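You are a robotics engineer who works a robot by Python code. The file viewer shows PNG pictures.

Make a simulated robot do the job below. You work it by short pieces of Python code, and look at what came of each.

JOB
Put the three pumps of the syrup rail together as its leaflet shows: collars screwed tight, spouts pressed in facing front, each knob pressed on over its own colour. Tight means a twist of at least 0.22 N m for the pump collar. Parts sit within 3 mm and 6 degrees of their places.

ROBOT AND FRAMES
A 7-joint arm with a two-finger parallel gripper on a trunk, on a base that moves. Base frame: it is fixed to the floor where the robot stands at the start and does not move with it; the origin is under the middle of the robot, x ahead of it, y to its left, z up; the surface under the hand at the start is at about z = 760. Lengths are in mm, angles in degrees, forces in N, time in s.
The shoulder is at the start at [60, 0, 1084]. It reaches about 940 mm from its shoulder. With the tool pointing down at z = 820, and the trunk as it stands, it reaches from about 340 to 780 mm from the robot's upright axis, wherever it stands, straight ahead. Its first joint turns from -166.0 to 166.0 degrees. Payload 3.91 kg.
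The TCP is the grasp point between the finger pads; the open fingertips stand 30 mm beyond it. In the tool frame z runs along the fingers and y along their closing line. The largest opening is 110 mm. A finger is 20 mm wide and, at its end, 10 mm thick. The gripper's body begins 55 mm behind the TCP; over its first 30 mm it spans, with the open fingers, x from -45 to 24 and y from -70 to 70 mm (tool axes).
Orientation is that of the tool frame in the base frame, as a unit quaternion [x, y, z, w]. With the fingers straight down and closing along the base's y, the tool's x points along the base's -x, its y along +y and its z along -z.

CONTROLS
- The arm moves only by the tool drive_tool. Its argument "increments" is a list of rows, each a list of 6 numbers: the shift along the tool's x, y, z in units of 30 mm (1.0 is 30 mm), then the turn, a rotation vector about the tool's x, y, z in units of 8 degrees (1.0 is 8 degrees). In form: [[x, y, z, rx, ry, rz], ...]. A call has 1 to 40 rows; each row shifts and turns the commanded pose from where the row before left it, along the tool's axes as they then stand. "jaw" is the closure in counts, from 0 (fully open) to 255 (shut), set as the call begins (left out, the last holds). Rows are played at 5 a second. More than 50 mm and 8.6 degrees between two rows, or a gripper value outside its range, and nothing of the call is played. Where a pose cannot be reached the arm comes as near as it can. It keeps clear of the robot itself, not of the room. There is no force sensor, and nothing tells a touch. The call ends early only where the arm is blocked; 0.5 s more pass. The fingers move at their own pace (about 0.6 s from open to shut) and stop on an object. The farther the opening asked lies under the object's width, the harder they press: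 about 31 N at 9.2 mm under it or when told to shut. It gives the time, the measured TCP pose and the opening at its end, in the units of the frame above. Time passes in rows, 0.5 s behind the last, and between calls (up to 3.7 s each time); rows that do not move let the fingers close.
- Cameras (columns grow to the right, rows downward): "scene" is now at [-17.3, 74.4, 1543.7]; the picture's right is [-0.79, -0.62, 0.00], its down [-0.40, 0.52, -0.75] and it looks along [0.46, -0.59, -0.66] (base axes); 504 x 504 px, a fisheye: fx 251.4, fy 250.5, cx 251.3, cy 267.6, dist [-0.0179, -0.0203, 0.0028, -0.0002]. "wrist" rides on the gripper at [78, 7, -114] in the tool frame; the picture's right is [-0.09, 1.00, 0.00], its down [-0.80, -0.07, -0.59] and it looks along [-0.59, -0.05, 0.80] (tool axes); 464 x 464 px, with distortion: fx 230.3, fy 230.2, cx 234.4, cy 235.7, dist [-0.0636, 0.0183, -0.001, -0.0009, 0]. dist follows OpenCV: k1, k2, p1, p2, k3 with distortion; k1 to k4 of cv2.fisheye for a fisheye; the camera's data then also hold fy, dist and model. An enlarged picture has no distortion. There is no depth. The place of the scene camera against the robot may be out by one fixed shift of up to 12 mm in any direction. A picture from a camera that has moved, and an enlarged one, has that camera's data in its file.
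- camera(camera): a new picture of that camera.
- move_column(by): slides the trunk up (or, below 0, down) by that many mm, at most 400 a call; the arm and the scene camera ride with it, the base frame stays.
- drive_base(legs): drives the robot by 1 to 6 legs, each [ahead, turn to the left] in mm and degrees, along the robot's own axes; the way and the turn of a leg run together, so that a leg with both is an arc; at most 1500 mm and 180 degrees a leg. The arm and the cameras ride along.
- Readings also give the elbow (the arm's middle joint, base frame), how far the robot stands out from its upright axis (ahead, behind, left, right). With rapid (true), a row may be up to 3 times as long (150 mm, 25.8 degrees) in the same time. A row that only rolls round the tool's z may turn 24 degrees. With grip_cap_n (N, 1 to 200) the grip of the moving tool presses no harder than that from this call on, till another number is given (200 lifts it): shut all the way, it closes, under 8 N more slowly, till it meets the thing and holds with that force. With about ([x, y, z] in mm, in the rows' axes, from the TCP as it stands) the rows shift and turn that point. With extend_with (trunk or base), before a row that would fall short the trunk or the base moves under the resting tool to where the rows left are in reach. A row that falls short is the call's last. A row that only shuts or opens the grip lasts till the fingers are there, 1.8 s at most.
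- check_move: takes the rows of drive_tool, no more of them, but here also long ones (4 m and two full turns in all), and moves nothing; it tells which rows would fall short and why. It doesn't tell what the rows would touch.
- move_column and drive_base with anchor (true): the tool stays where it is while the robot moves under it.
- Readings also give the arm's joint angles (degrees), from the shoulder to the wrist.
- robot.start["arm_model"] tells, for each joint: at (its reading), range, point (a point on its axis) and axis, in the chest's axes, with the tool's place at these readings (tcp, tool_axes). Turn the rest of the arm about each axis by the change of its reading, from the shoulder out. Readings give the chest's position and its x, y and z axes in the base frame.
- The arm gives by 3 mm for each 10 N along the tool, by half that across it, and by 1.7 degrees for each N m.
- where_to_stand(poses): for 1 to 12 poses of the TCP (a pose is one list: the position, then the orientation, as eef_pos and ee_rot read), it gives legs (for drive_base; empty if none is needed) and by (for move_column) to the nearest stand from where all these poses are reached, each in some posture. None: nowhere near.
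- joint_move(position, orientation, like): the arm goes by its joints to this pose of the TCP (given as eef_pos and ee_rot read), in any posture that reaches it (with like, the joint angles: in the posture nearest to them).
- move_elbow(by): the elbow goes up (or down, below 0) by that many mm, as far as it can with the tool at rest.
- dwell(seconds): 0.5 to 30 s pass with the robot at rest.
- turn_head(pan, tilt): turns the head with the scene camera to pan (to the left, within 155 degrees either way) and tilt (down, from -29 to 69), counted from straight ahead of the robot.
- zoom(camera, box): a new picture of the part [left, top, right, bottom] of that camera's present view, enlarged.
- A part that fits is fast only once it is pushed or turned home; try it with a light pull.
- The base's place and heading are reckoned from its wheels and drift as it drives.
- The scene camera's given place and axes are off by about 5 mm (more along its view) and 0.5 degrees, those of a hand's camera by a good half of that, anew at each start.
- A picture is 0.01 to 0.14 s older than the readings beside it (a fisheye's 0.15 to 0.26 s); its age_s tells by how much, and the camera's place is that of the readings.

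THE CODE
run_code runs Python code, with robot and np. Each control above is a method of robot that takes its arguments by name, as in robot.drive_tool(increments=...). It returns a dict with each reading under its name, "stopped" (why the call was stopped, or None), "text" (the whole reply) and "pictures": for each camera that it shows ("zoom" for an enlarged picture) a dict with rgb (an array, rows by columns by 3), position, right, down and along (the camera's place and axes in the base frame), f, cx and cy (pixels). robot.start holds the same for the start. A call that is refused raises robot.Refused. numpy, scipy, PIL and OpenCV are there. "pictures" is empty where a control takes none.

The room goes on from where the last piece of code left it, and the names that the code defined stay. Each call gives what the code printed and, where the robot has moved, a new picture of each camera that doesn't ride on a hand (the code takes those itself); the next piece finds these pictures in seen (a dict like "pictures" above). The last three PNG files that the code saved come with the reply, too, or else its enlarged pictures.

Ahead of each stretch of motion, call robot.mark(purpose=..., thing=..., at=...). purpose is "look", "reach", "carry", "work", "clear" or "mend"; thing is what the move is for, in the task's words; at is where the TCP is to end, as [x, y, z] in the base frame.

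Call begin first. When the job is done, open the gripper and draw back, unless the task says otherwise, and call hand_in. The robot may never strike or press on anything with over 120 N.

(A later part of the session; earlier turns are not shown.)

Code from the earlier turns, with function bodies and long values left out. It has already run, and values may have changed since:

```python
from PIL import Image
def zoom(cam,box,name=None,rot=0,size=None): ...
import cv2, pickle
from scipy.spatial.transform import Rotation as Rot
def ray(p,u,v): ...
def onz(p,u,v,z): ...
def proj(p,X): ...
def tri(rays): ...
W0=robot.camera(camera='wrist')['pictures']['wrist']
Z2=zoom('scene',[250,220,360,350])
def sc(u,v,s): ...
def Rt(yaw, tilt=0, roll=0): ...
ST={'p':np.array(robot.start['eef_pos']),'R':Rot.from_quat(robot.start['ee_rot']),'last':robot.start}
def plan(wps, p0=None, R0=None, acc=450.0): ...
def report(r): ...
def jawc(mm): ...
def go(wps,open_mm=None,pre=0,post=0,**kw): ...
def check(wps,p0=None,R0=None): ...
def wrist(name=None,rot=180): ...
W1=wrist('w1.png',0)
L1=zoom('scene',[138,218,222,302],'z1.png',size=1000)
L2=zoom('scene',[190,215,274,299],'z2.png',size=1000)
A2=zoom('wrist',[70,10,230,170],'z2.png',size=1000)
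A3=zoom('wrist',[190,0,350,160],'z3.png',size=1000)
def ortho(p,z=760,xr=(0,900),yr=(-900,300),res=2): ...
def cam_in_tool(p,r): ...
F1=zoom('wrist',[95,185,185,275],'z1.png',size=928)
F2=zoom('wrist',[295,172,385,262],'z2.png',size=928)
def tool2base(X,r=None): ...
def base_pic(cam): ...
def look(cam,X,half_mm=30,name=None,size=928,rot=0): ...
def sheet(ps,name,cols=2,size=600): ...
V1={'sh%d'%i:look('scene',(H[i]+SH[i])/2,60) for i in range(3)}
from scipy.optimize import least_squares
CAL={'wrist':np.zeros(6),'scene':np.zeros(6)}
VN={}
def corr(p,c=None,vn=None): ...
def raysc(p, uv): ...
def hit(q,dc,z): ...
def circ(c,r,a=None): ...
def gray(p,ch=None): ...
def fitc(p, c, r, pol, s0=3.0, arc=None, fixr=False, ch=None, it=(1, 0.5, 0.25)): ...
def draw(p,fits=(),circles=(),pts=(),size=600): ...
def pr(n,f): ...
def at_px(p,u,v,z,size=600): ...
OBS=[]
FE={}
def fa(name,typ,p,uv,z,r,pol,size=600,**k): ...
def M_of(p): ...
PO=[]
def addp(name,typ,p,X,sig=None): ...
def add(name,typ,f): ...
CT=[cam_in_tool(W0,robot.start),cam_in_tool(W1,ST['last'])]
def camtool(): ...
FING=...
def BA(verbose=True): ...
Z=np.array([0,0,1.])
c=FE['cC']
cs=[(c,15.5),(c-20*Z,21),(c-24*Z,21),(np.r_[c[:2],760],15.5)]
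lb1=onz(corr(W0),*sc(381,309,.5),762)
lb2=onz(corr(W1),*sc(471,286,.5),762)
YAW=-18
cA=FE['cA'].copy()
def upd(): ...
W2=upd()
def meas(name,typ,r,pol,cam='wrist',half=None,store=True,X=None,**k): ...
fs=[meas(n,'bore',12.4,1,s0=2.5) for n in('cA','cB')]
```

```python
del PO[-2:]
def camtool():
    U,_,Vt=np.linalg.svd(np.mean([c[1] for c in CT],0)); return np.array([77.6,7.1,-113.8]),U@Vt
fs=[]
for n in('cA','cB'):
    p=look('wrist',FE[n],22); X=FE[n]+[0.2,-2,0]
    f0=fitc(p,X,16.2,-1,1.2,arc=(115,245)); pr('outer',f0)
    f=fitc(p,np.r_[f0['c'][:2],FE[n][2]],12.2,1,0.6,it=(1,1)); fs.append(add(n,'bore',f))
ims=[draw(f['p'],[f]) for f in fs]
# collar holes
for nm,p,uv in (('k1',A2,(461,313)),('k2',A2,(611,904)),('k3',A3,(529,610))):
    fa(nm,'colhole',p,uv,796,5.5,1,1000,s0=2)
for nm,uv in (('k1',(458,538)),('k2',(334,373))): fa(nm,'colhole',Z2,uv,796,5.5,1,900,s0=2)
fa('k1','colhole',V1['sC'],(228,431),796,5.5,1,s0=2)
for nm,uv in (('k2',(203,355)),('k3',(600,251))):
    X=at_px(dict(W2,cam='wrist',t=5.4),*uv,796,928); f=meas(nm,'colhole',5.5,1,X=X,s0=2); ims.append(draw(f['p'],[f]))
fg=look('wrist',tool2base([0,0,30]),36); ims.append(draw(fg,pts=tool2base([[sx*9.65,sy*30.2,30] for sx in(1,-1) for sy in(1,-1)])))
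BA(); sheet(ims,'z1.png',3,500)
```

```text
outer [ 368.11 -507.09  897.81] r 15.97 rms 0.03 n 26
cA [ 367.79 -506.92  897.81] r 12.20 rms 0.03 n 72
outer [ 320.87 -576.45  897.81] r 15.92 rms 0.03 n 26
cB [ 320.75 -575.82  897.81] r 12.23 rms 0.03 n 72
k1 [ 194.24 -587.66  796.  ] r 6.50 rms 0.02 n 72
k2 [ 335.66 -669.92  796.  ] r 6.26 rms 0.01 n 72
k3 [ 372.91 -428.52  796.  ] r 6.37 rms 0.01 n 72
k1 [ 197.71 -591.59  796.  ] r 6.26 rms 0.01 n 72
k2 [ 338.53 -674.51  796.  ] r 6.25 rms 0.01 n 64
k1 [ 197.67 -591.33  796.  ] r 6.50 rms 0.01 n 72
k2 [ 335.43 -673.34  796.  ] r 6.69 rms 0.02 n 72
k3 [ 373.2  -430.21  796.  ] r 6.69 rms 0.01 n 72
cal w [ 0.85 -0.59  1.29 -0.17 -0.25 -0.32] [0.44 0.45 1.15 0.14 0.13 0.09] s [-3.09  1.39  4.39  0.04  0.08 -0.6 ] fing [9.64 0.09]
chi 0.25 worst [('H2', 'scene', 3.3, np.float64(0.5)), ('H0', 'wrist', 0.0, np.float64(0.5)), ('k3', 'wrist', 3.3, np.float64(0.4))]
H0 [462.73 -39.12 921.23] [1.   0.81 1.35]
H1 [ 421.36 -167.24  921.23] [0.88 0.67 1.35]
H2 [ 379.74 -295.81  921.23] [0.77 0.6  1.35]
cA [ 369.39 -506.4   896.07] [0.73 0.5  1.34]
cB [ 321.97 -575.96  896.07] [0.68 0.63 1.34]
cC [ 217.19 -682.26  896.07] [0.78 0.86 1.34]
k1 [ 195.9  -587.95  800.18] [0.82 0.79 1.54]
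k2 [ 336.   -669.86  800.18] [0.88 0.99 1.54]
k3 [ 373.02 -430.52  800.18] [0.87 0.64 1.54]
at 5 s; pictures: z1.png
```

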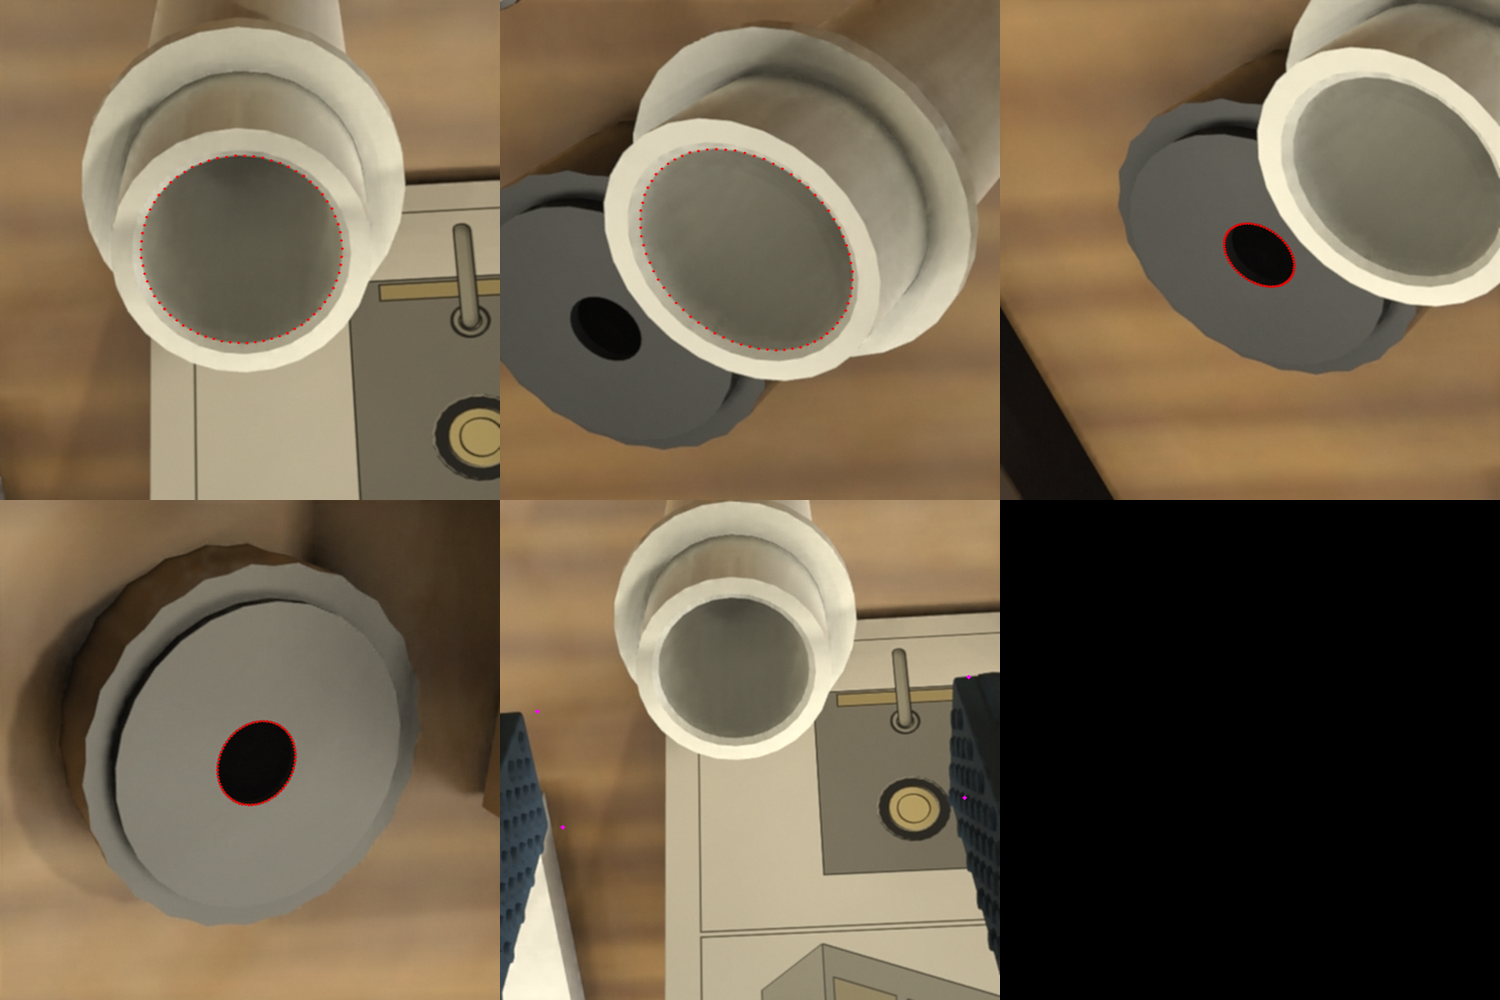

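```python
def toolpose():
    p=dict(base_pic('wrist'),cam='wrist',t=ST['last']['time']); q=corr(p,c=np.zeros(6)); t,M=camtool()
    R=Rot.from_matrix(M_of(q)@M.T); return q['position']-R.apply(t),R
def t2b(X):
    p,R=toolpose(); return R.apply(X)+p
def b2t(X):
    p,R=toolpose(); return R.inv().apply(np.array(X)-p)
def sync(wr=.6):
    p,R=toolpose(); d=p-ST['p']; e=(R*ST['R'].inv()).as_rotvec()
    em=(Rot.from_quat(ST['last']['ee_rot'])*ST['R'].inv()).as_rotvec()
    print('sync',np.round(d,2),np.array2string(np.degrees(e),precision=2))
    ST['p']=p; ST['R']=Rot.from_rotvec(wr*(.7*e+.3*em))*ST['R']
print(toolpose()[0],b2t(FE['cA']))
Image.fromarray(draw(fg,pts=t2b([[sx*9.65,sy*30.15,30] for sx in(1,-1) for sy in(1,-1)]),size=928)).save('z1.png')
```

```text
[ 371.  -505.2  952.7] [ 1.3 -1.5 56.6]
at 5 s; pictures: z1.png
```

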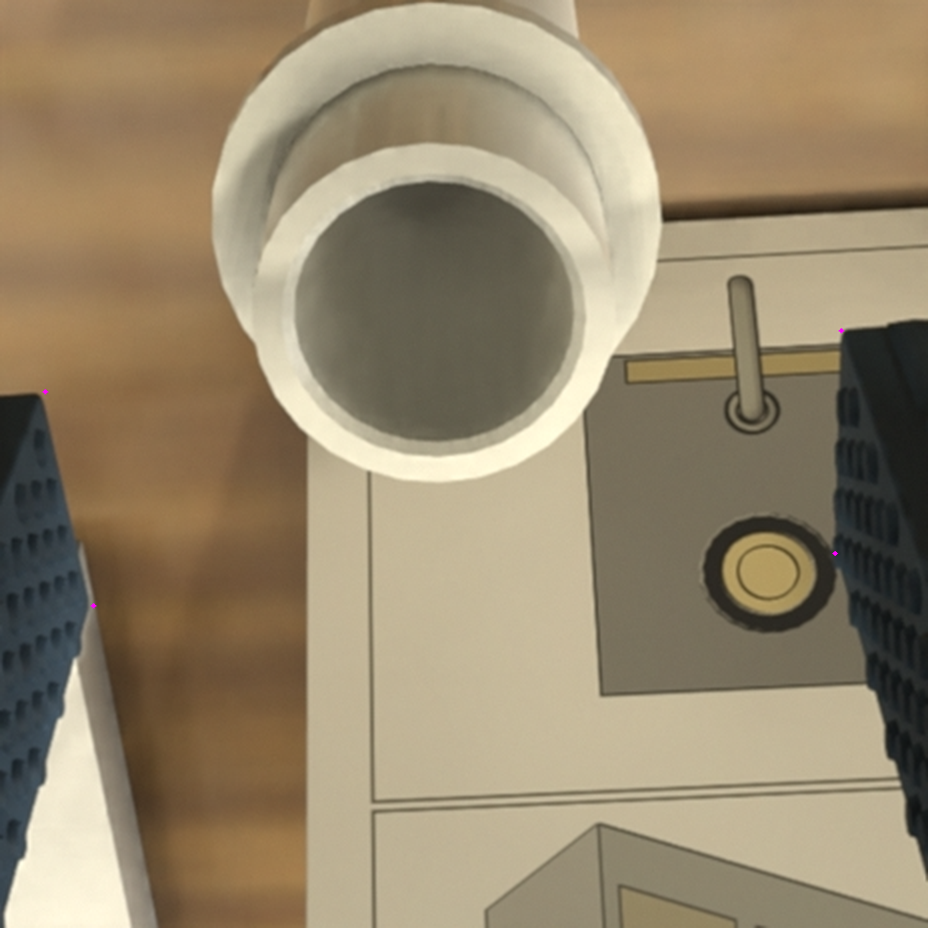

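```python
sync()
cA=FE['cA'].copy()
r=go([(cA+30*Z,Rt(YAW),120,8),(cA+14.5*Z,Rt(YAW),60)],open_mm=50)
def grip(mm=0,**kw):
    r=robot.drive_tool(increments=[[0.]*6],jaw=jawc(mm),**kw); report(r); return r
r=grip(0)
W=upd()
p=look('wrist',t2b([0,0,40]),45,'z1.png')
```

```text
sync [ 2.6  0.  -0.1] [-0.16 -0.11  0.14]
t 6.6 pos [ 368.4 -505.1  909.7] err [-1.   1.3 -0.9] roterr [-0.15 -0.21  0.28] open 49.6 stop None q [75.9, 50.1, 27.4, 84.1, -26.4, 52.1, -22.9]
t 7.2 pos [ 367.8 -506.2  909.7] err [-1.6  0.2 -0.9] roterr [ 0.23 -0.04  0.28] open 30.4 stop None q [75.8, 50.2, 27.4, 83.8, -26.2, 52.7, -23.0]
  tcp from cam err [-1.7  1.4  0.6] [0.25 0.04 0.24] camtool [  77.9    8.2 -115.4]
at 7 s; pictures: scene, z1.png
```

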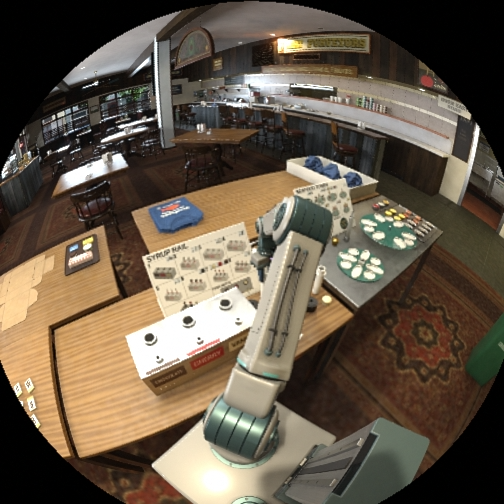

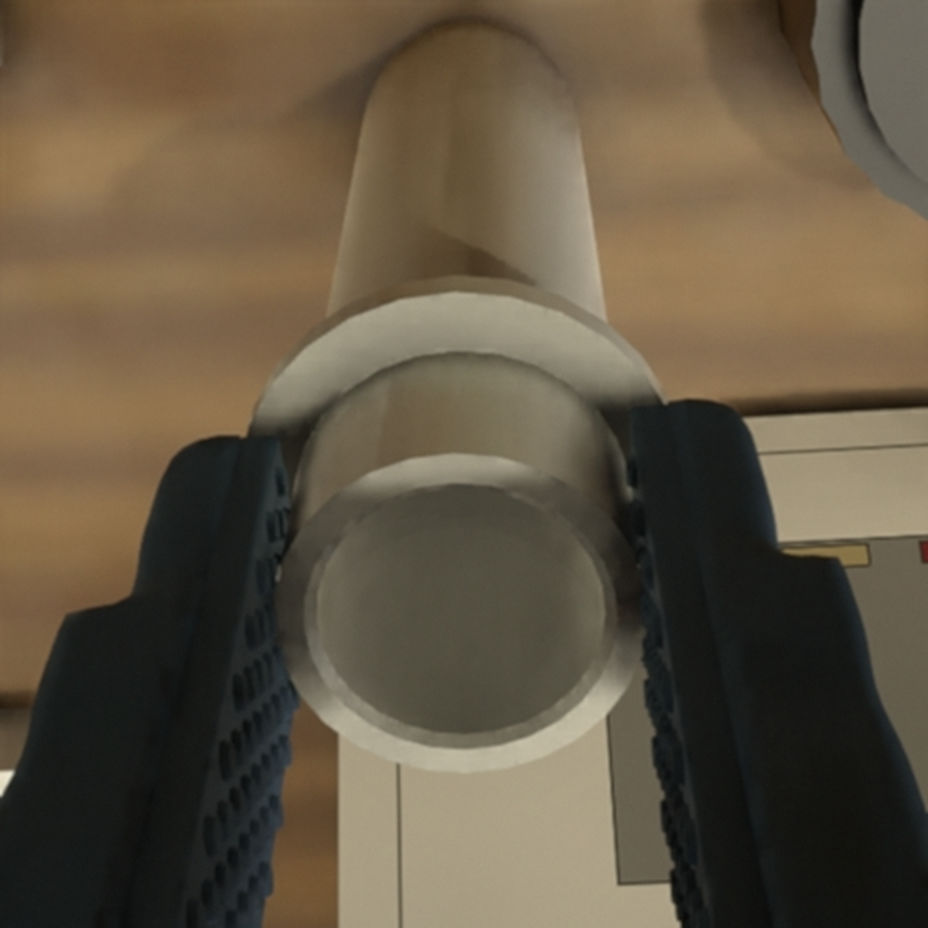

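```python
ST['p']=ST['p']+[-1.0,0.6,-0.2]
def upd(gain=0.3):
    p=base_pic('wrist'); p['cam']='wrist'; p['t']=ST['last']['time']; CT.append(cam_in_tool(p,ST['last']))
    t,M=camtool(); R=Rot.from_matrix(M_of(p)@M.T); tp=p['position']-R.apply(t)
    e1=tp-ST['p']; e2=np.array(ST['last']['eef_pos'])-ST['p']
    r1=(R*ST['R'].inv()).as_rotvec(); r2=(Rot.from_quat(ST['last']['ee_rot'])*ST['R'].inv()).as_rotvec()
    print('  cam err',np.round(e1,1),np.array2string(np.degrees(r1),precision=2))
    ST['p']=ST['p']+gain*(e1+e2)/2; ST['R']=Rot.from_rotvec(gain*(r1+r2)/2)*ST['R']
    return p
h=FE['H2'].copy()
tgt=h+(150.5+8)*Z
robot.mark(purpose='carry',thing='pump cylinder',at=[float(x) for x in h+38*Z])
r=go([(np.r_[cA[:2],1110],Rt(YAW),200,70),(np.r_[h[:2],1110],Rt(YAW),200,25),(tgt,Rt(YAW),100)])
W=upd(); Image.fromarray(W['rgb']).resize((928,928),Image.LANCZOS).save('w.png')
pw=look('wrist',h,30); ps=look('scene',h,30); sheet([pw,ps],'z1.png',2,800)
```

```text
t 10.3 pos [ 380.3 -294.8 1079.6] err [ 0.6  1.  -0.1] roterr [ 0.23 -0.04  0.17] open 30.4 stop None q [76.0, 16.3, 39.1, 110.0, -11.8, 58.0, -13.8]
  cam err [2.1 0.3 1.4] [ 0.23 -0.    0.13]
at 10 s; pictures: scene, w.png, z1.png
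```

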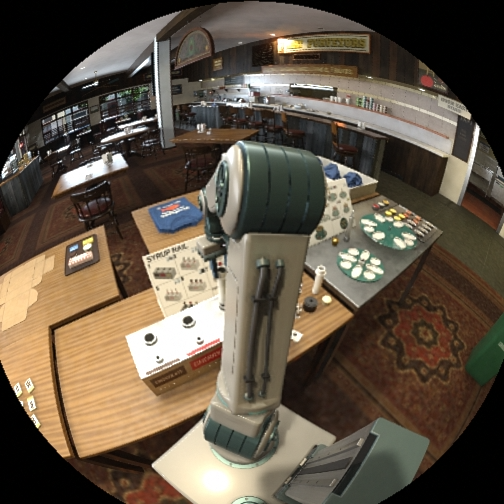

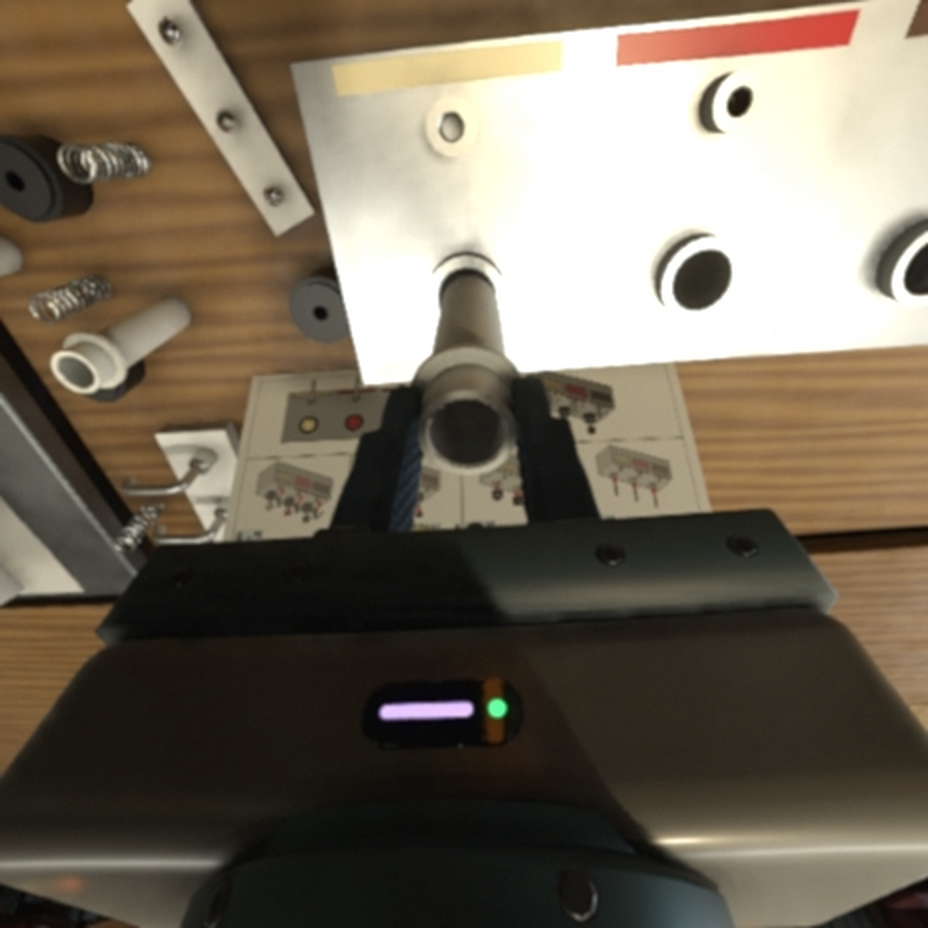

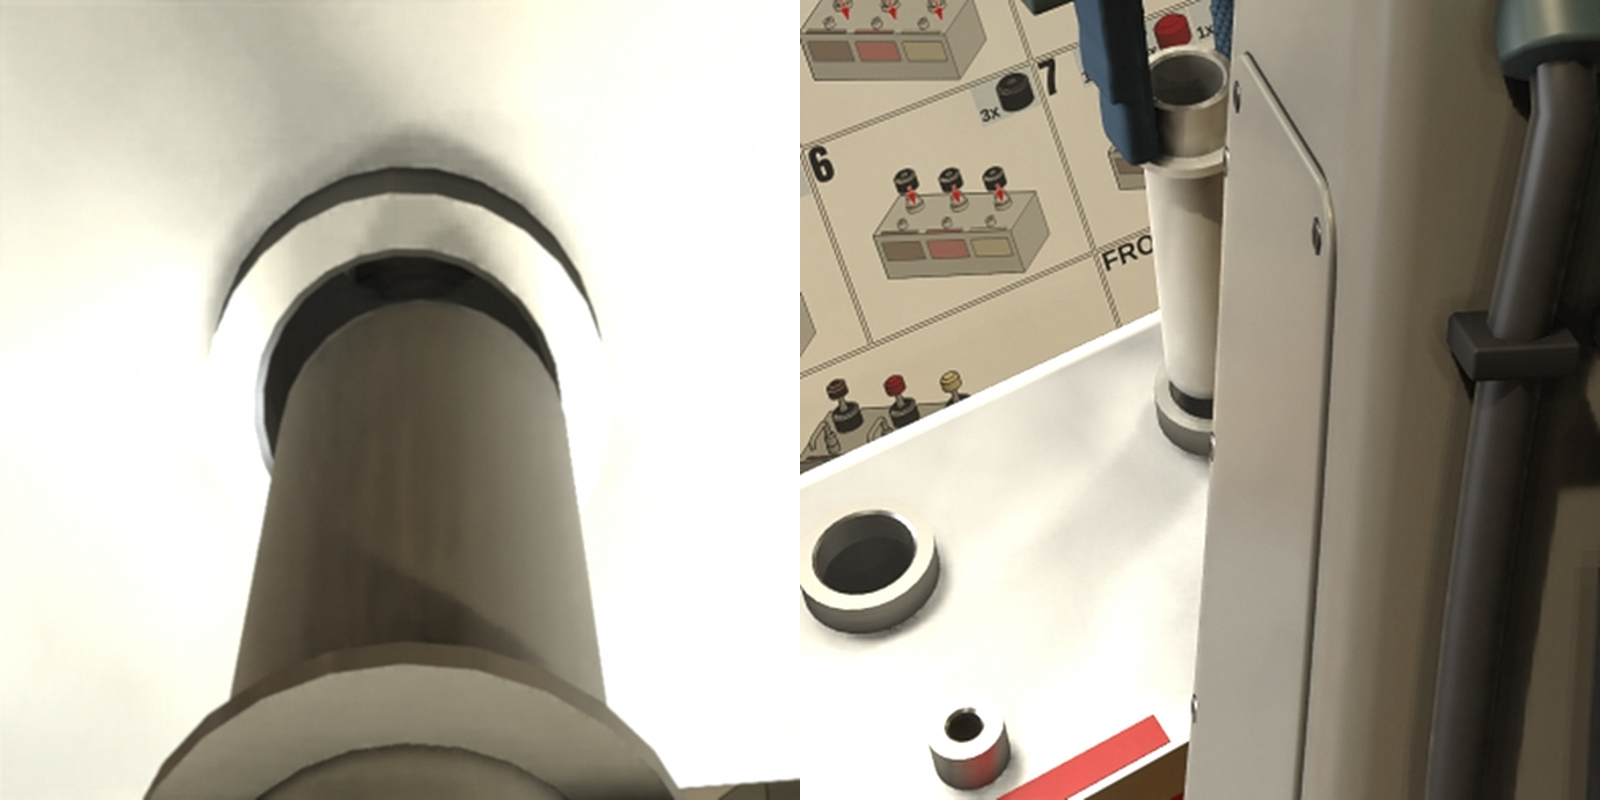

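```python
fh=fitc(pw,h,17.3,1,2,arc=(-80,80)); pr('hole',fh)
fh2=fitc(pw,h,17.3,1,2,arc=(-80,80),fixr=True); pr('hole',fh2)
fb=fitc(pw,t2b([0,0,149.5]),15.5,-1,2,arc=(-50,50),fixr=True); pr('bot',fb); print(b2t(fb['c']))
f1=meas('H1','hole',17.3,1); 
fs=meas('S1','small',5,1,X=at_px(W,740,101,926,928),s0=2)
fs2=meas('S2','small',5,1,X=at_px(W,451,127,926,928),s0=2,store=False)
sheet([draw(pw,[fh2,fb]),draw(f1['p'],[f1]),draw(fs['p'],[fs]),draw(fs2['p'],[fs2])],'z1.png')
```

```text
hole [ 380.77 -296.52  921.23] r 17.41 rms 0.04 n 32
hole [ 380.65 -296.46  921.23] r 17.30 rms 0.05 n 31
bot [ 382.33 -295.15  931.58] r 15.50 rms 0.07 n 20
[ -0.5  -0.1 149.5]
H1 [ 422.65 -167.52  921.23] r 17.36 rms 0.05 n 72
S1 [ 344.26 -142.39  926.  ] r 6.22 rms 0.02 n 72
S2 [ 302.49 -271.05  926.  ] r 6.23 rms 0.01 n 62
at 10 s; pictures: z1.png
```

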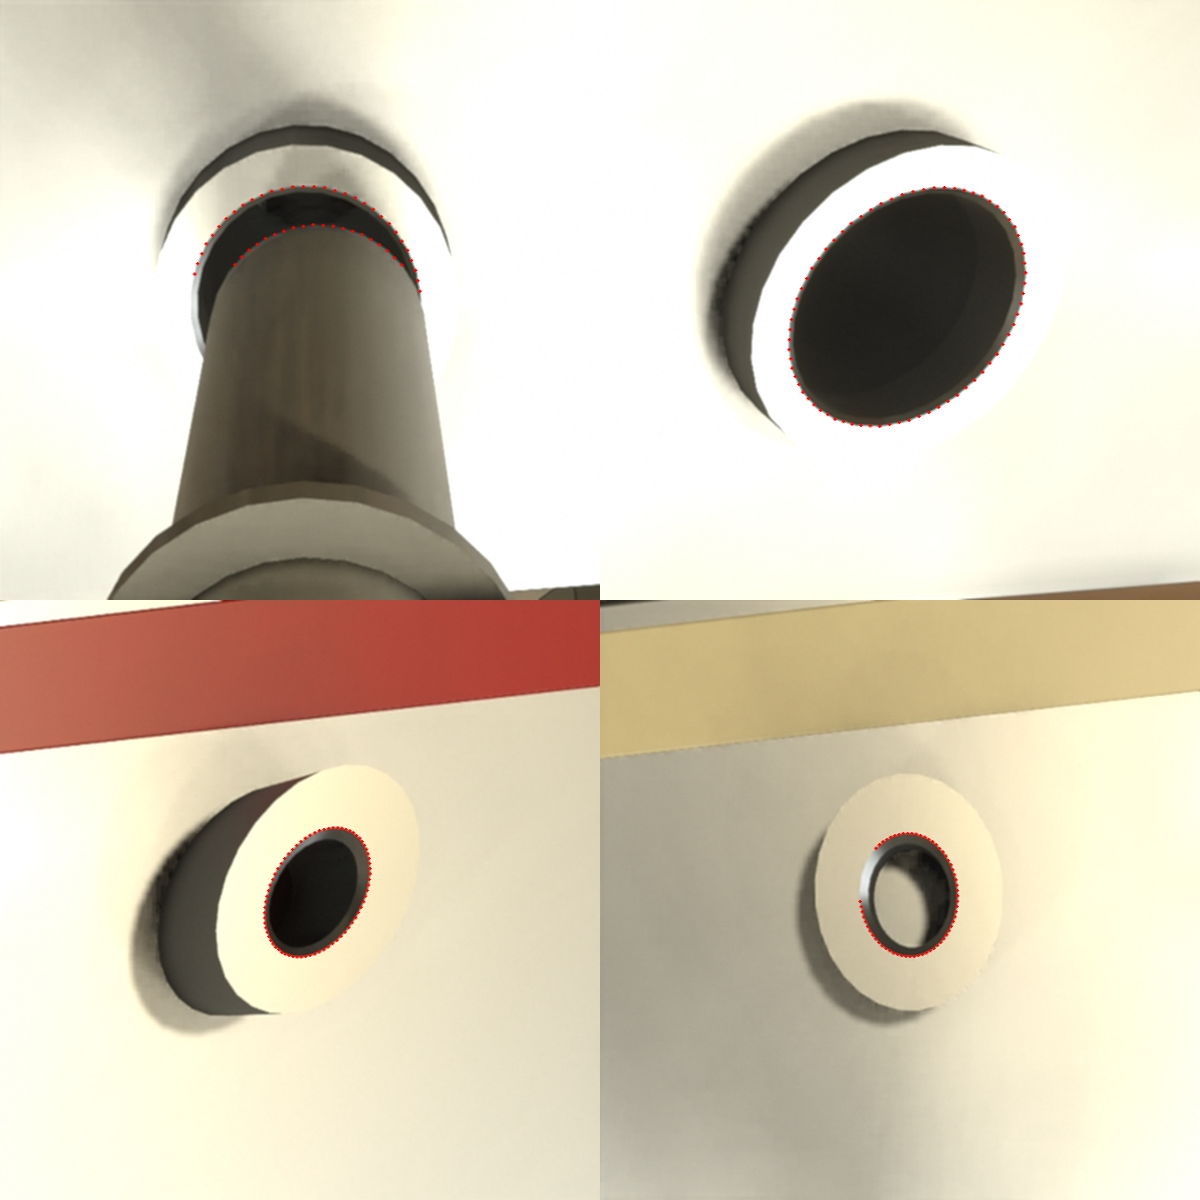

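```python
import inspect
add('H2','hole',fh2); add('S2','small',fs2)
for i,uv in enumerate([(368,313),(372,326),(374,333)]):
    p=V1['sh%d'%i]; fa('S%d'%i,'small',p,uv,926,6.2,1,s0=1.5)
src=inspect.getsource(BA) if False else None
d=fh2['c']-fb['c']; d[2]=0; print(d)
p0=ST['p'].copy()
r=go([(p0+d-3*Z,None,30,1),(p0+d-20*Z,None,40)])
W=upd(0); pw=look('wrist',h,30); ps=look('scene',h,30); sheet([pw,ps],'z1.png',2,600)
```

```text
H2 [ 380.65 -296.46  921.23] r 17.30 rms 0.05 n 31
S2 [ 302.49 -271.05  926.  ] r 6.23 rms 0.01 n 62
S0 [384.66 -13.57 926.  ] r 5.94 rms 0.04 n 64
S1 [ 343.19 -141.48  926.  ] r 5.97 rms 0.05 n 62
S2 [ 301.29 -269.71  926.  ] r 6.02 rms 0.03 n 59
[-1.7 -1.3  0. ]
t 11.2 pos [ 377.3 -297.5 1060.8] err [-1.2 -0.6  0.9] roterr [0.29 0.07 0.24] open 30.4 stop None q [75.4, 17.8, 38.2, 111.7, -13.0, 55.1, -13.1]
  cam err [-0.1 -0.3  2.3] [0.28 0.02 0.15]
at 11 s; pictures: scene, z1.png
```

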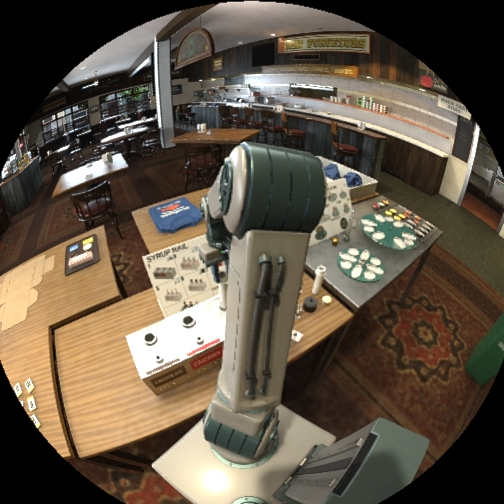

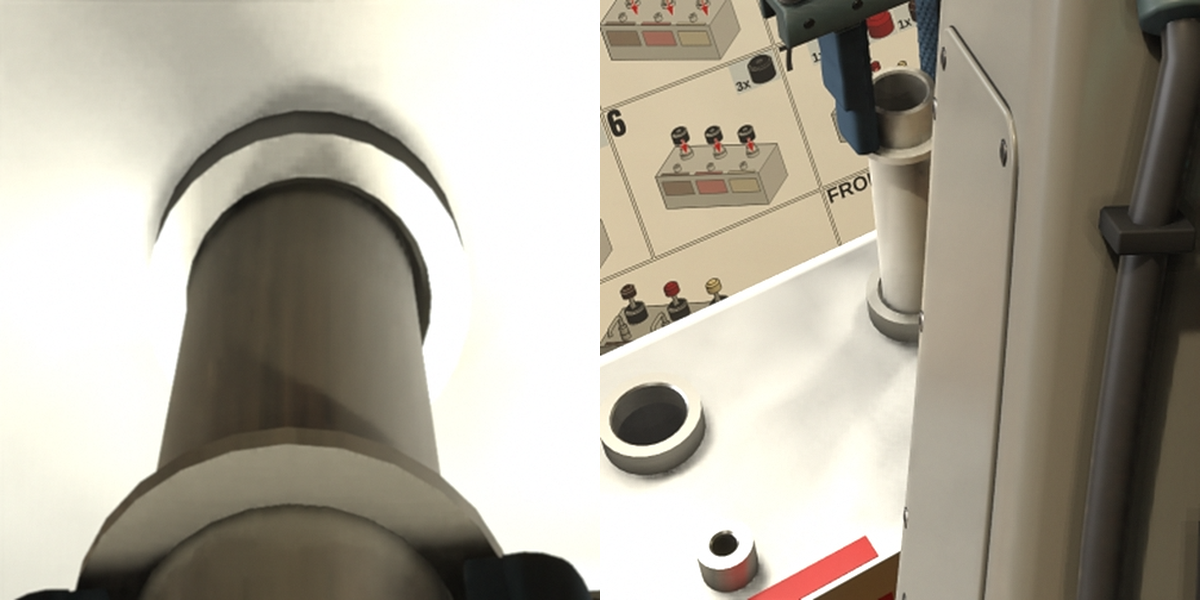

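```python
def BA(verbose=True):
    names=sorted({o[0] for o in PO}); types=sorted({o[1] for o in PO}); views=sorted({(o[2]['cam'],o[2]['t']) for o in PO})
    ty={o[0]:o[1] for o in PO}; ni={n:i for i,n in enumerate(names)}; ti={t:i for i,t in enumerate(types)}; vi={v:i for i,v in enumerate(views)}
    z0=np.array([np.mean([FE[n][2] for n in names if ty[n]==t]) for t in types])
    x0=np.r_[CAL['wrist'],CAL['scene'],9.7,0,np.ravel([FE[n][:2] for n in names]),z0,np.ravel([VN.get(v,np.zeros(6)) for v in views])]
    a=14;b=a+2*len(names);c=b+len(types)
    Ms=np.array([M_of(o[2]) for o in PO]); Ps=np.array([o[2]['position'] for o in PO]); D=np.array([o[3] for o in PO]); S=np.array([o[4] for o in PO])
    I=np.array([ni[o[0]] for o in PO]); Tt=np.array([ti[o[1]] for o in PO]); Vv=np.array([vi[(o[2]['cam'],o[2]['t'])] for o in PO]); C=np.array([o[2]['cam']=='scene' for o in PO])*1
    ct,cM=camtool(); vs=np.array([[.6]*3+[.08]*3 if v[0]=='wrist' else [.4]*3+[.04]*3 for v in views])
    def res(x):
        cal=x[:12].reshape(2,6); vn=x[c:].reshape(-1,6); cc=cal[C]+vn[Vv]
        X=np.c_[x[a:b].reshape(-1,2)[I],x[b:c][Tt]]
        d=np.einsum('nji,nj->ni',Ms,X-Ps)-cc[:,:3]; d=Rot.from_rotvec(np.radians(cc[:,3:])).inv().apply(d); d/=np.linalg.norm(d,axis=1)[:,None]
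        r=[((d-D)/S[:,None]).ravel()]
        Rw=Rot.from_rotvec(np.radians(cal[0,3:])).inv()
        for dc,sx,sy,op in FING:
            d=Rw.apply(cM.T@(np.array([sx*x[12],sy*(op/2+x[13]),30])-ct)-cal[0,:3]); r.append((d/np.linalg.norm(d)-dc)/.0015)
        r+=[cal[0]/[2,2,3,.3,.3,.3],cal[1]/[7,7,9,.5,.5,.5],[(x[12]-10)/.3,x[13]/.4],(vn/vs).ravel(),(x[b:c]-z0)/30]
        return np.concatenate(r)
    s=least_squares(res,x0,loss='soft_l1',f_scale=2,max_nfev=15); x=s.x; sd=np.sqrt(np.diag(np.linalg.pinv(s.jac.T@s.jac)))
    CAL['wrist'],CAL['scene']=x[:6].copy(),x[6:12].copy()
    for v in views: VN[v]=x[c+6*vi[v]:c+6*vi[v]+6].copy()
    for n in names: FE[n]=np.r_[x[a+2*ni[n]:a+2*ni[n]+2],x[b+ti[ty[n]]]]
    if verbose:
        A=lambda v:np.array2string(np.array(v),precision=2)
        print('cal w',A(x[:6]),'s',A(x[6:12]))
        rr=np.linalg.norm(res(x)[:3*len(PO)].reshape(-1,3),axis=1); print('chi',A(np.sqrt((rr**2).mean())),'worst',[(PO[i][0],PO[i][2]['cam'],PO[i][2]['t'],float(round(rr[i],1))) for i in np.argsort(-rr)[:3]])
        for n in names:
            if verbose is True or n in verbose: print(n,A(FE[n]),A(np.r_[sd[a+2*ni[n]:a+2*ni[n]+2],sd[b+ti[ty[n]]]]))
meas('H1','hole',17.3,1); meas('S1','small',6.2,1,s0=1.5); meas('S2','small',6.2,1,s0=1.5)
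BA(); print(toolpose()[0],ST['p'],VN)
```

```text
H1 [ 422.03 -166.63  921.23] r 17.46 rms 0.04 n 72
S1 [ 343.3  -141.43  926.  ] r 6.25 rms 0.02 n 72
S2 [ 301.37 -270.57  926.  ] r 6.26 rms 0.01 n 62
cal w [ 1.05 -0.45  1.14 -0.15 -0.3  -0.28] s [-1.38 -0.63  3.61 -0.05 -0.02 -0.55]
chi 0.33 worst [('H0', 'wrist', 0.0, 0.7), ('S2', 'scene', 3.3, 0.7), ('H2', 'wrist', 0.0, 0.6)]
H0 [463.14 -39.21 922.15] [1.07 0.83 1.31]
H1 [ 421.74 -167.43  922.15] [0.88 0.62 1.31]
H2 [ 379.73 -296.01  922.15] [0.75 0.53 1.31]
S0 [385.44 -13.78 926.17] [1.05 0.87 1.36]
S1 [ 343.67 -141.92  926.17] [0.81 0.64 1.36]
S2 [ 301.74 -270.6   926.17] [0.71 0.5  1.36]
cA [ 369.28 -506.21  896.73] [0.81 0.62 1.45]
cB [ 321.88 -575.64  896.73] [0.78 0.78 1.45]
cC [ 217.12 -681.77  896.73] [0.91 1.09 1.45]
k1 [ 195.89 -587.56  800.96] [0.95 0.96 1.65]
k2 [ 335.79 -669.4   800.96] [1.04 1.23 1.65]
k3 [ 372.93 -430.43  800.96] [0.98 0.71 1.65]
[ 378.7 -297.4 1061.5] [ 378.5 -296.9 1059.9] {('scene', 0.0): array([ 0. ,  0.1,  0. , -0. ,  0. ,  0. ]), ('scene', 3.3): array([-0. , -0.1, -0. ,  0. , -0. , -0. ]), ('wrist', 0.0): array([-0.1,  0.5, -0. , -0. , -0. , -0. ]), ('wrist', 3.3): array([-0.3, -0.1, -0. , -0. , -0. , -0. ]), ('wrist', 5.4): array([ 0.2,  0.2, -0.2,  0. ,  0. ,  0. ]), ('wrist', 10.3): array([-0. , -0.4, -0.4,  0. , -0. , -0. ]), ('wrist', 11.2): array([ 0. , -0.2,  0.8, -0. , -0. , -0. ])}
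at 11 s; pictures: 067_zoom.png, 068_zoom.png, 069_zoom.png
```

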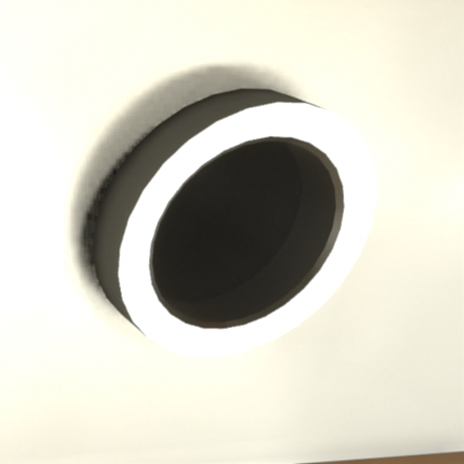

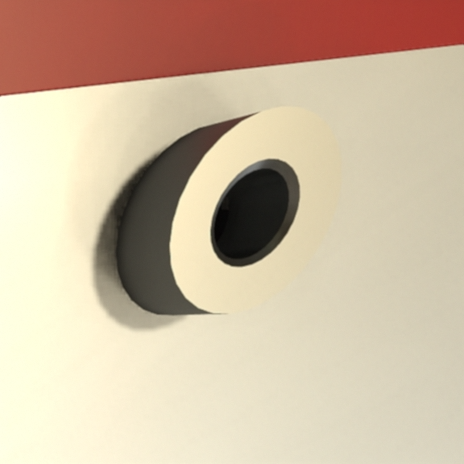

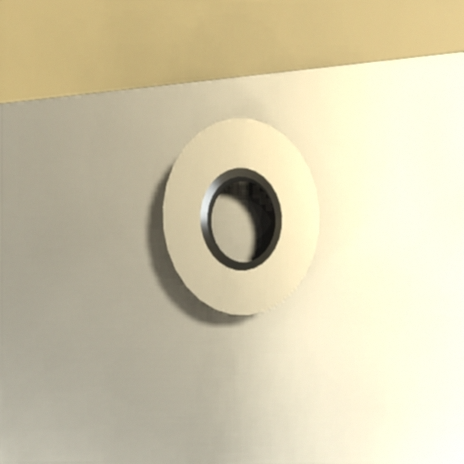

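```python
ST['p']=ST['p']+[0,-.3,1.0]; ST['R']=Rot.from_rotvec(np.radians([.2,0,.15]))*ST['R']
h=FE['H2'].copy()
r=go([(h+[-.3,0,55],Rt(YAW),110,5),(h+[-.3,0,33],Rt(YAW),30)])
W=upd(0); pw=look('wrist',h+10*Z,35); ps=look('scene',h,30); sheet([pw,ps],'z1.png',2,700)
```

```text
t 13.2 pos [ 379.7 -296.9  959.7] err [ 0.3 -0.9  4.5] roterr [-0.13 -0.1  -0.3 ] open 30.4 stop None q [69.6, 27.6, 32.4, 117.7, -22.5, 40.6, -4.4]
  cam err [ 1.3 -0.6  5. ] [-0.13 -0.12 -0.32]
at 13 s; pictures: scene, z1.png
```

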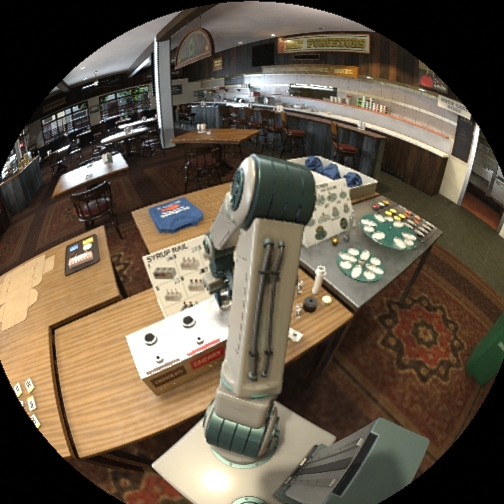

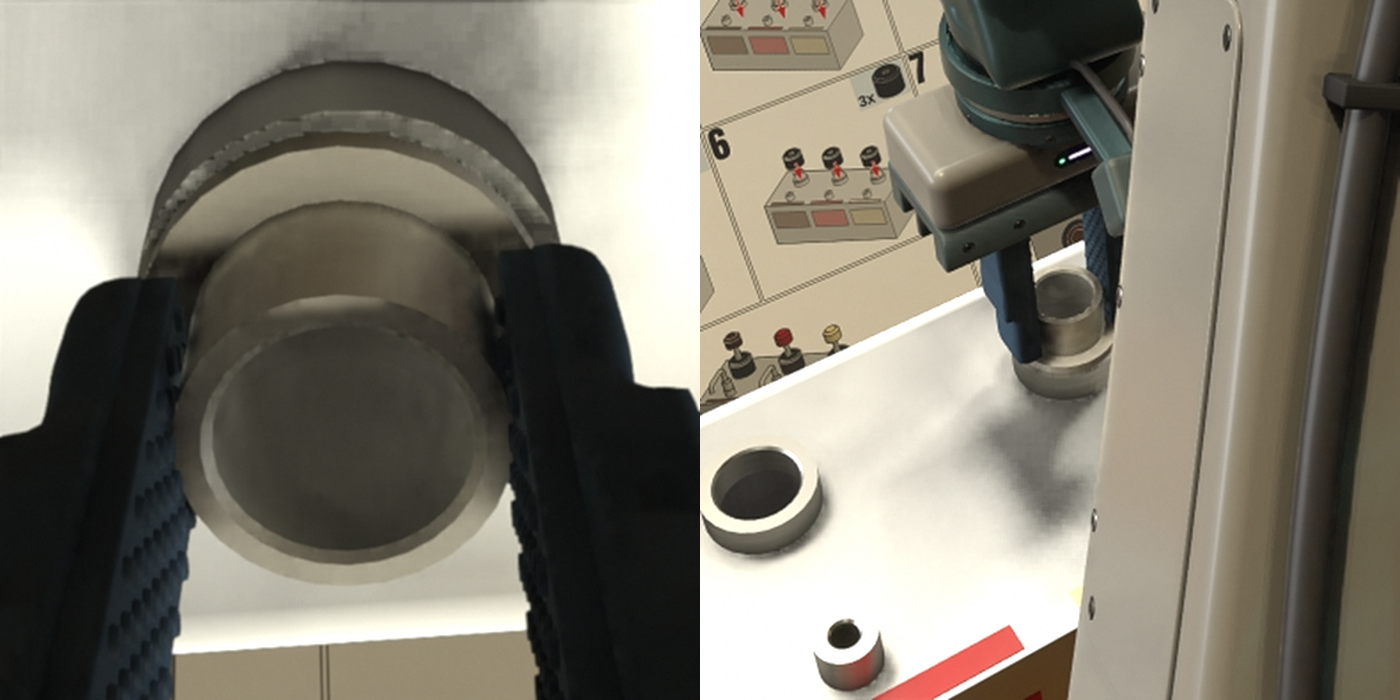

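```python
fo=fitc(V1['wh2'],h,23,-1,1.5,arc=(-60,60)); pr('ring outer',fo)
pz=look('wrist',t2b([20,0,35]),8)
fb=meas('C2','neck',12.2,1,X=h+24*Z,s0=1.5,store=False); print(b2t(fb['c']))
q=corr(pz); o=q['position']; e=(o-h)*[1,1,0]; e/=np.linalg.norm(e)
g=gray(pz); 
import matplotlib; matplotlib.use('Agg')
ims=[draw(pz,circles=[(h,fo['r']),(h,21.5),(h+4*Z,21.5),(h+4*Z,16),(h+23*Z,16)],size=800),cv2.resize(pz['rgb'],(800,800),interpolation=cv2.INTER_CUBIC)]
sheet(ims,'z1.png',2,800)
c=proj(corr(ps),h+8*Z).astype(int); Image.fromarray(ps['rgb'][c[1]-70:c[1]+70,c[0]-70:c[0]+70]).resize((840,840),Image.LANCZOS).save('z2.png')
```

```text
ring outer [ 379.74 -296.02  922.15] r 23.03 rms 0.04 n 24
C2 [ 380.55 -296.22  946.15] r 12.82 rms 0.27 n 42
[ 0.4  0.3 14. ]
Traceback (most recent call last):
  File "code25", line 6, in <module>
    import matplotlib; matplotlib.use('Agg')
    ^^^^^^^^^^^^^^^^^
ModuleNotFoundError: No module named 'matplotlib'
at 13 s; pictures: 076_zoom.png, 077_zoom.png
```

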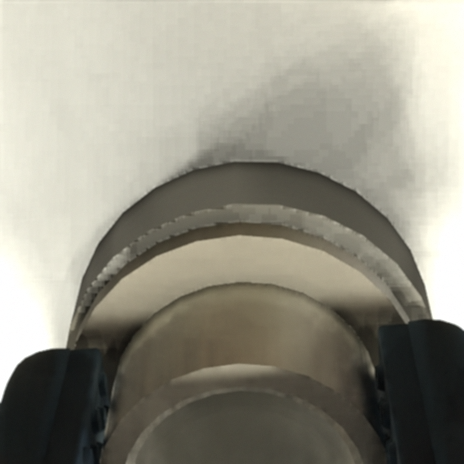

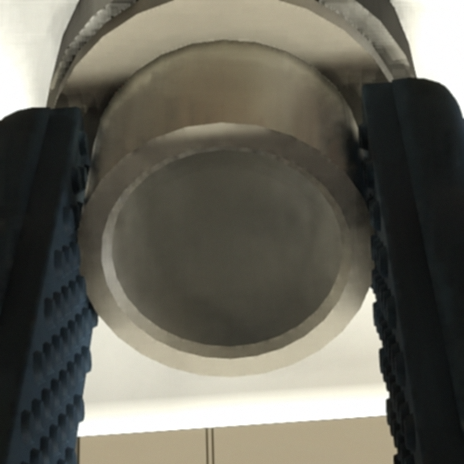

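```python
f1=fitc(pz,h,23,0,0.9,arc=(-50,50),fixr=True,it=(1,.6)); pr('ring',f1); hh=f1['c']
ims=[draw(pz,circles=[(hh,23),(hh,21.5),(hh+4*Z,21.5),(hh+4*Z,16),(hh+23*Z,16)],size=800),cv2.resize(pz['rgb'],(800,800),interpolation=cv2.INTER_CUBIC)]
sheet(ims,'z1.png',2,800)
c=proj(corr(ps),h+8*Z).astype(int); Image.fromarray(ps['rgb'][c[1]-70:c[1]+70,c[0]-70:c[0]+70]).resize((840,840),Image.LANCZOS).save('z2.png')
```

```text
ring [ 378.64 -296.2   922.15] r 23.00 rms 0.10 n 6
at 13 s; pictures: z1.png, z2.png
```

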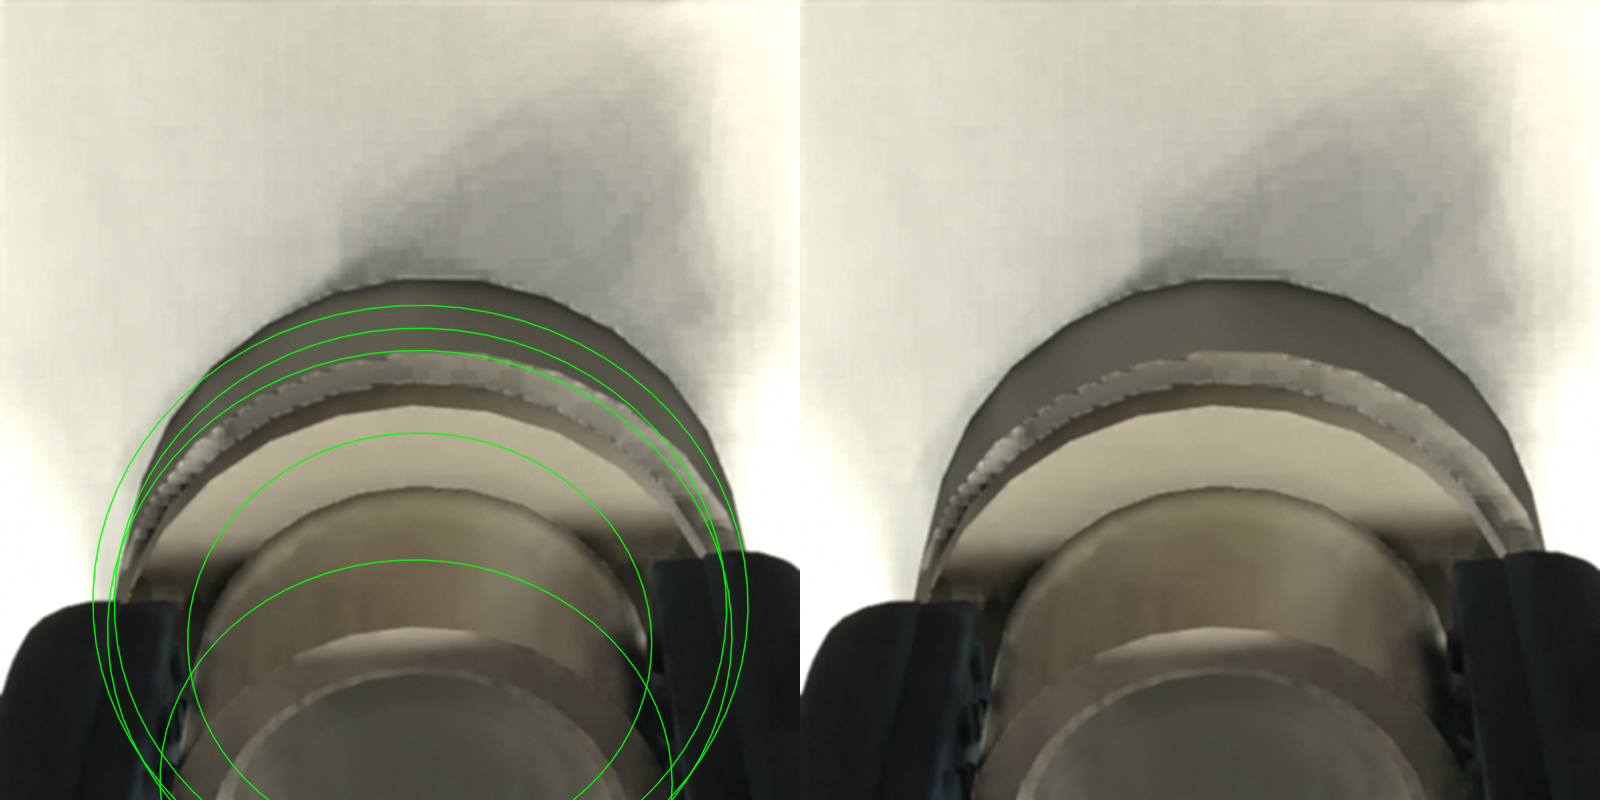

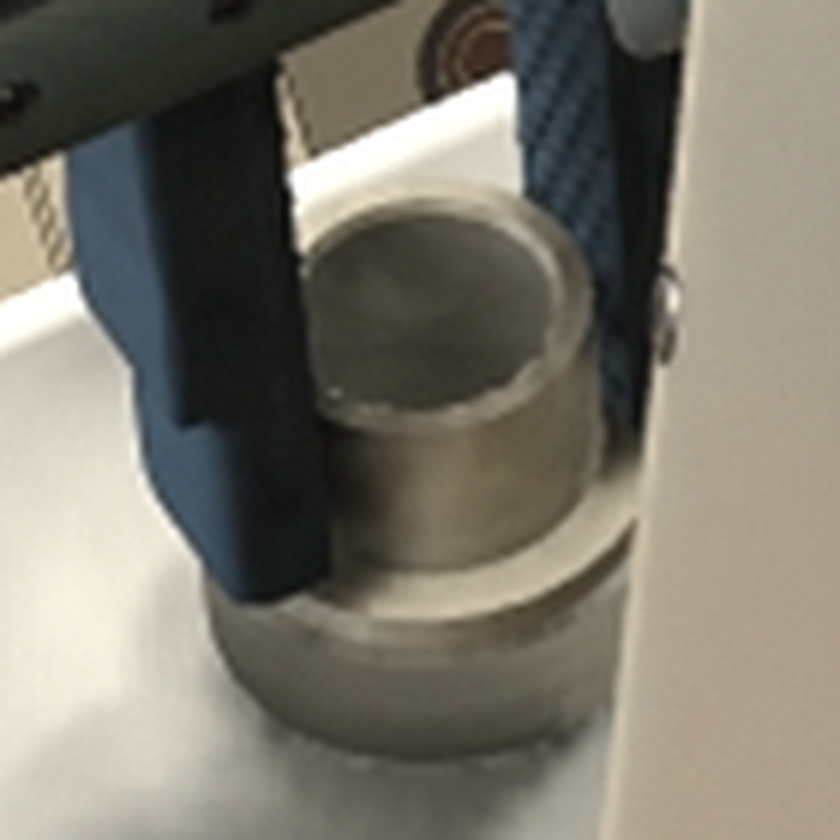

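```python
robot.mark(purpose='work',thing='pump cylinder',at=[float(x) for x in h+37*Z])
r=go([(h+[-.6,.3,29.5],Rt(YAW),20)]); W=upd(0); pa=look('wrist',t2b([20,0,35]),8)
r=go([(h+[-.6,.3,40],Rt(YAW),20)]); W=upd(0); pb=look('wrist',t2b([20,0,35]),8)
sheet([pz,pa,pb],'z1.png',3,600)
```

```text
t 13.7 pos [ 379.7 -296.9  959.6] err [ 0.6 -1.2  7.9] roterr [-0.15 -0.21 -0.3 ] open 30.4 stop None q [69.5, 27.7, 32.4, 117.6, -22.5, 40.6, -4.4]
  cam err [ 1.7 -0.9  8.5] [-0.15 -0.14 -0.32]
t 14.6 pos [ 379.4 -296.4  960.6] err [ 0.3 -0.7 -1.6] roterr [-0.04 -0.23 -0.3 ] open 30.4 stop None q [69.8, 27.1, 32.6, 117.8, -22.0, 40.8, -4.9]
  cam err [-0.2 -1.9  0.4] [-0.04 -0.23 -0.27]
at 15 s; pictures: scene, z1.png
```

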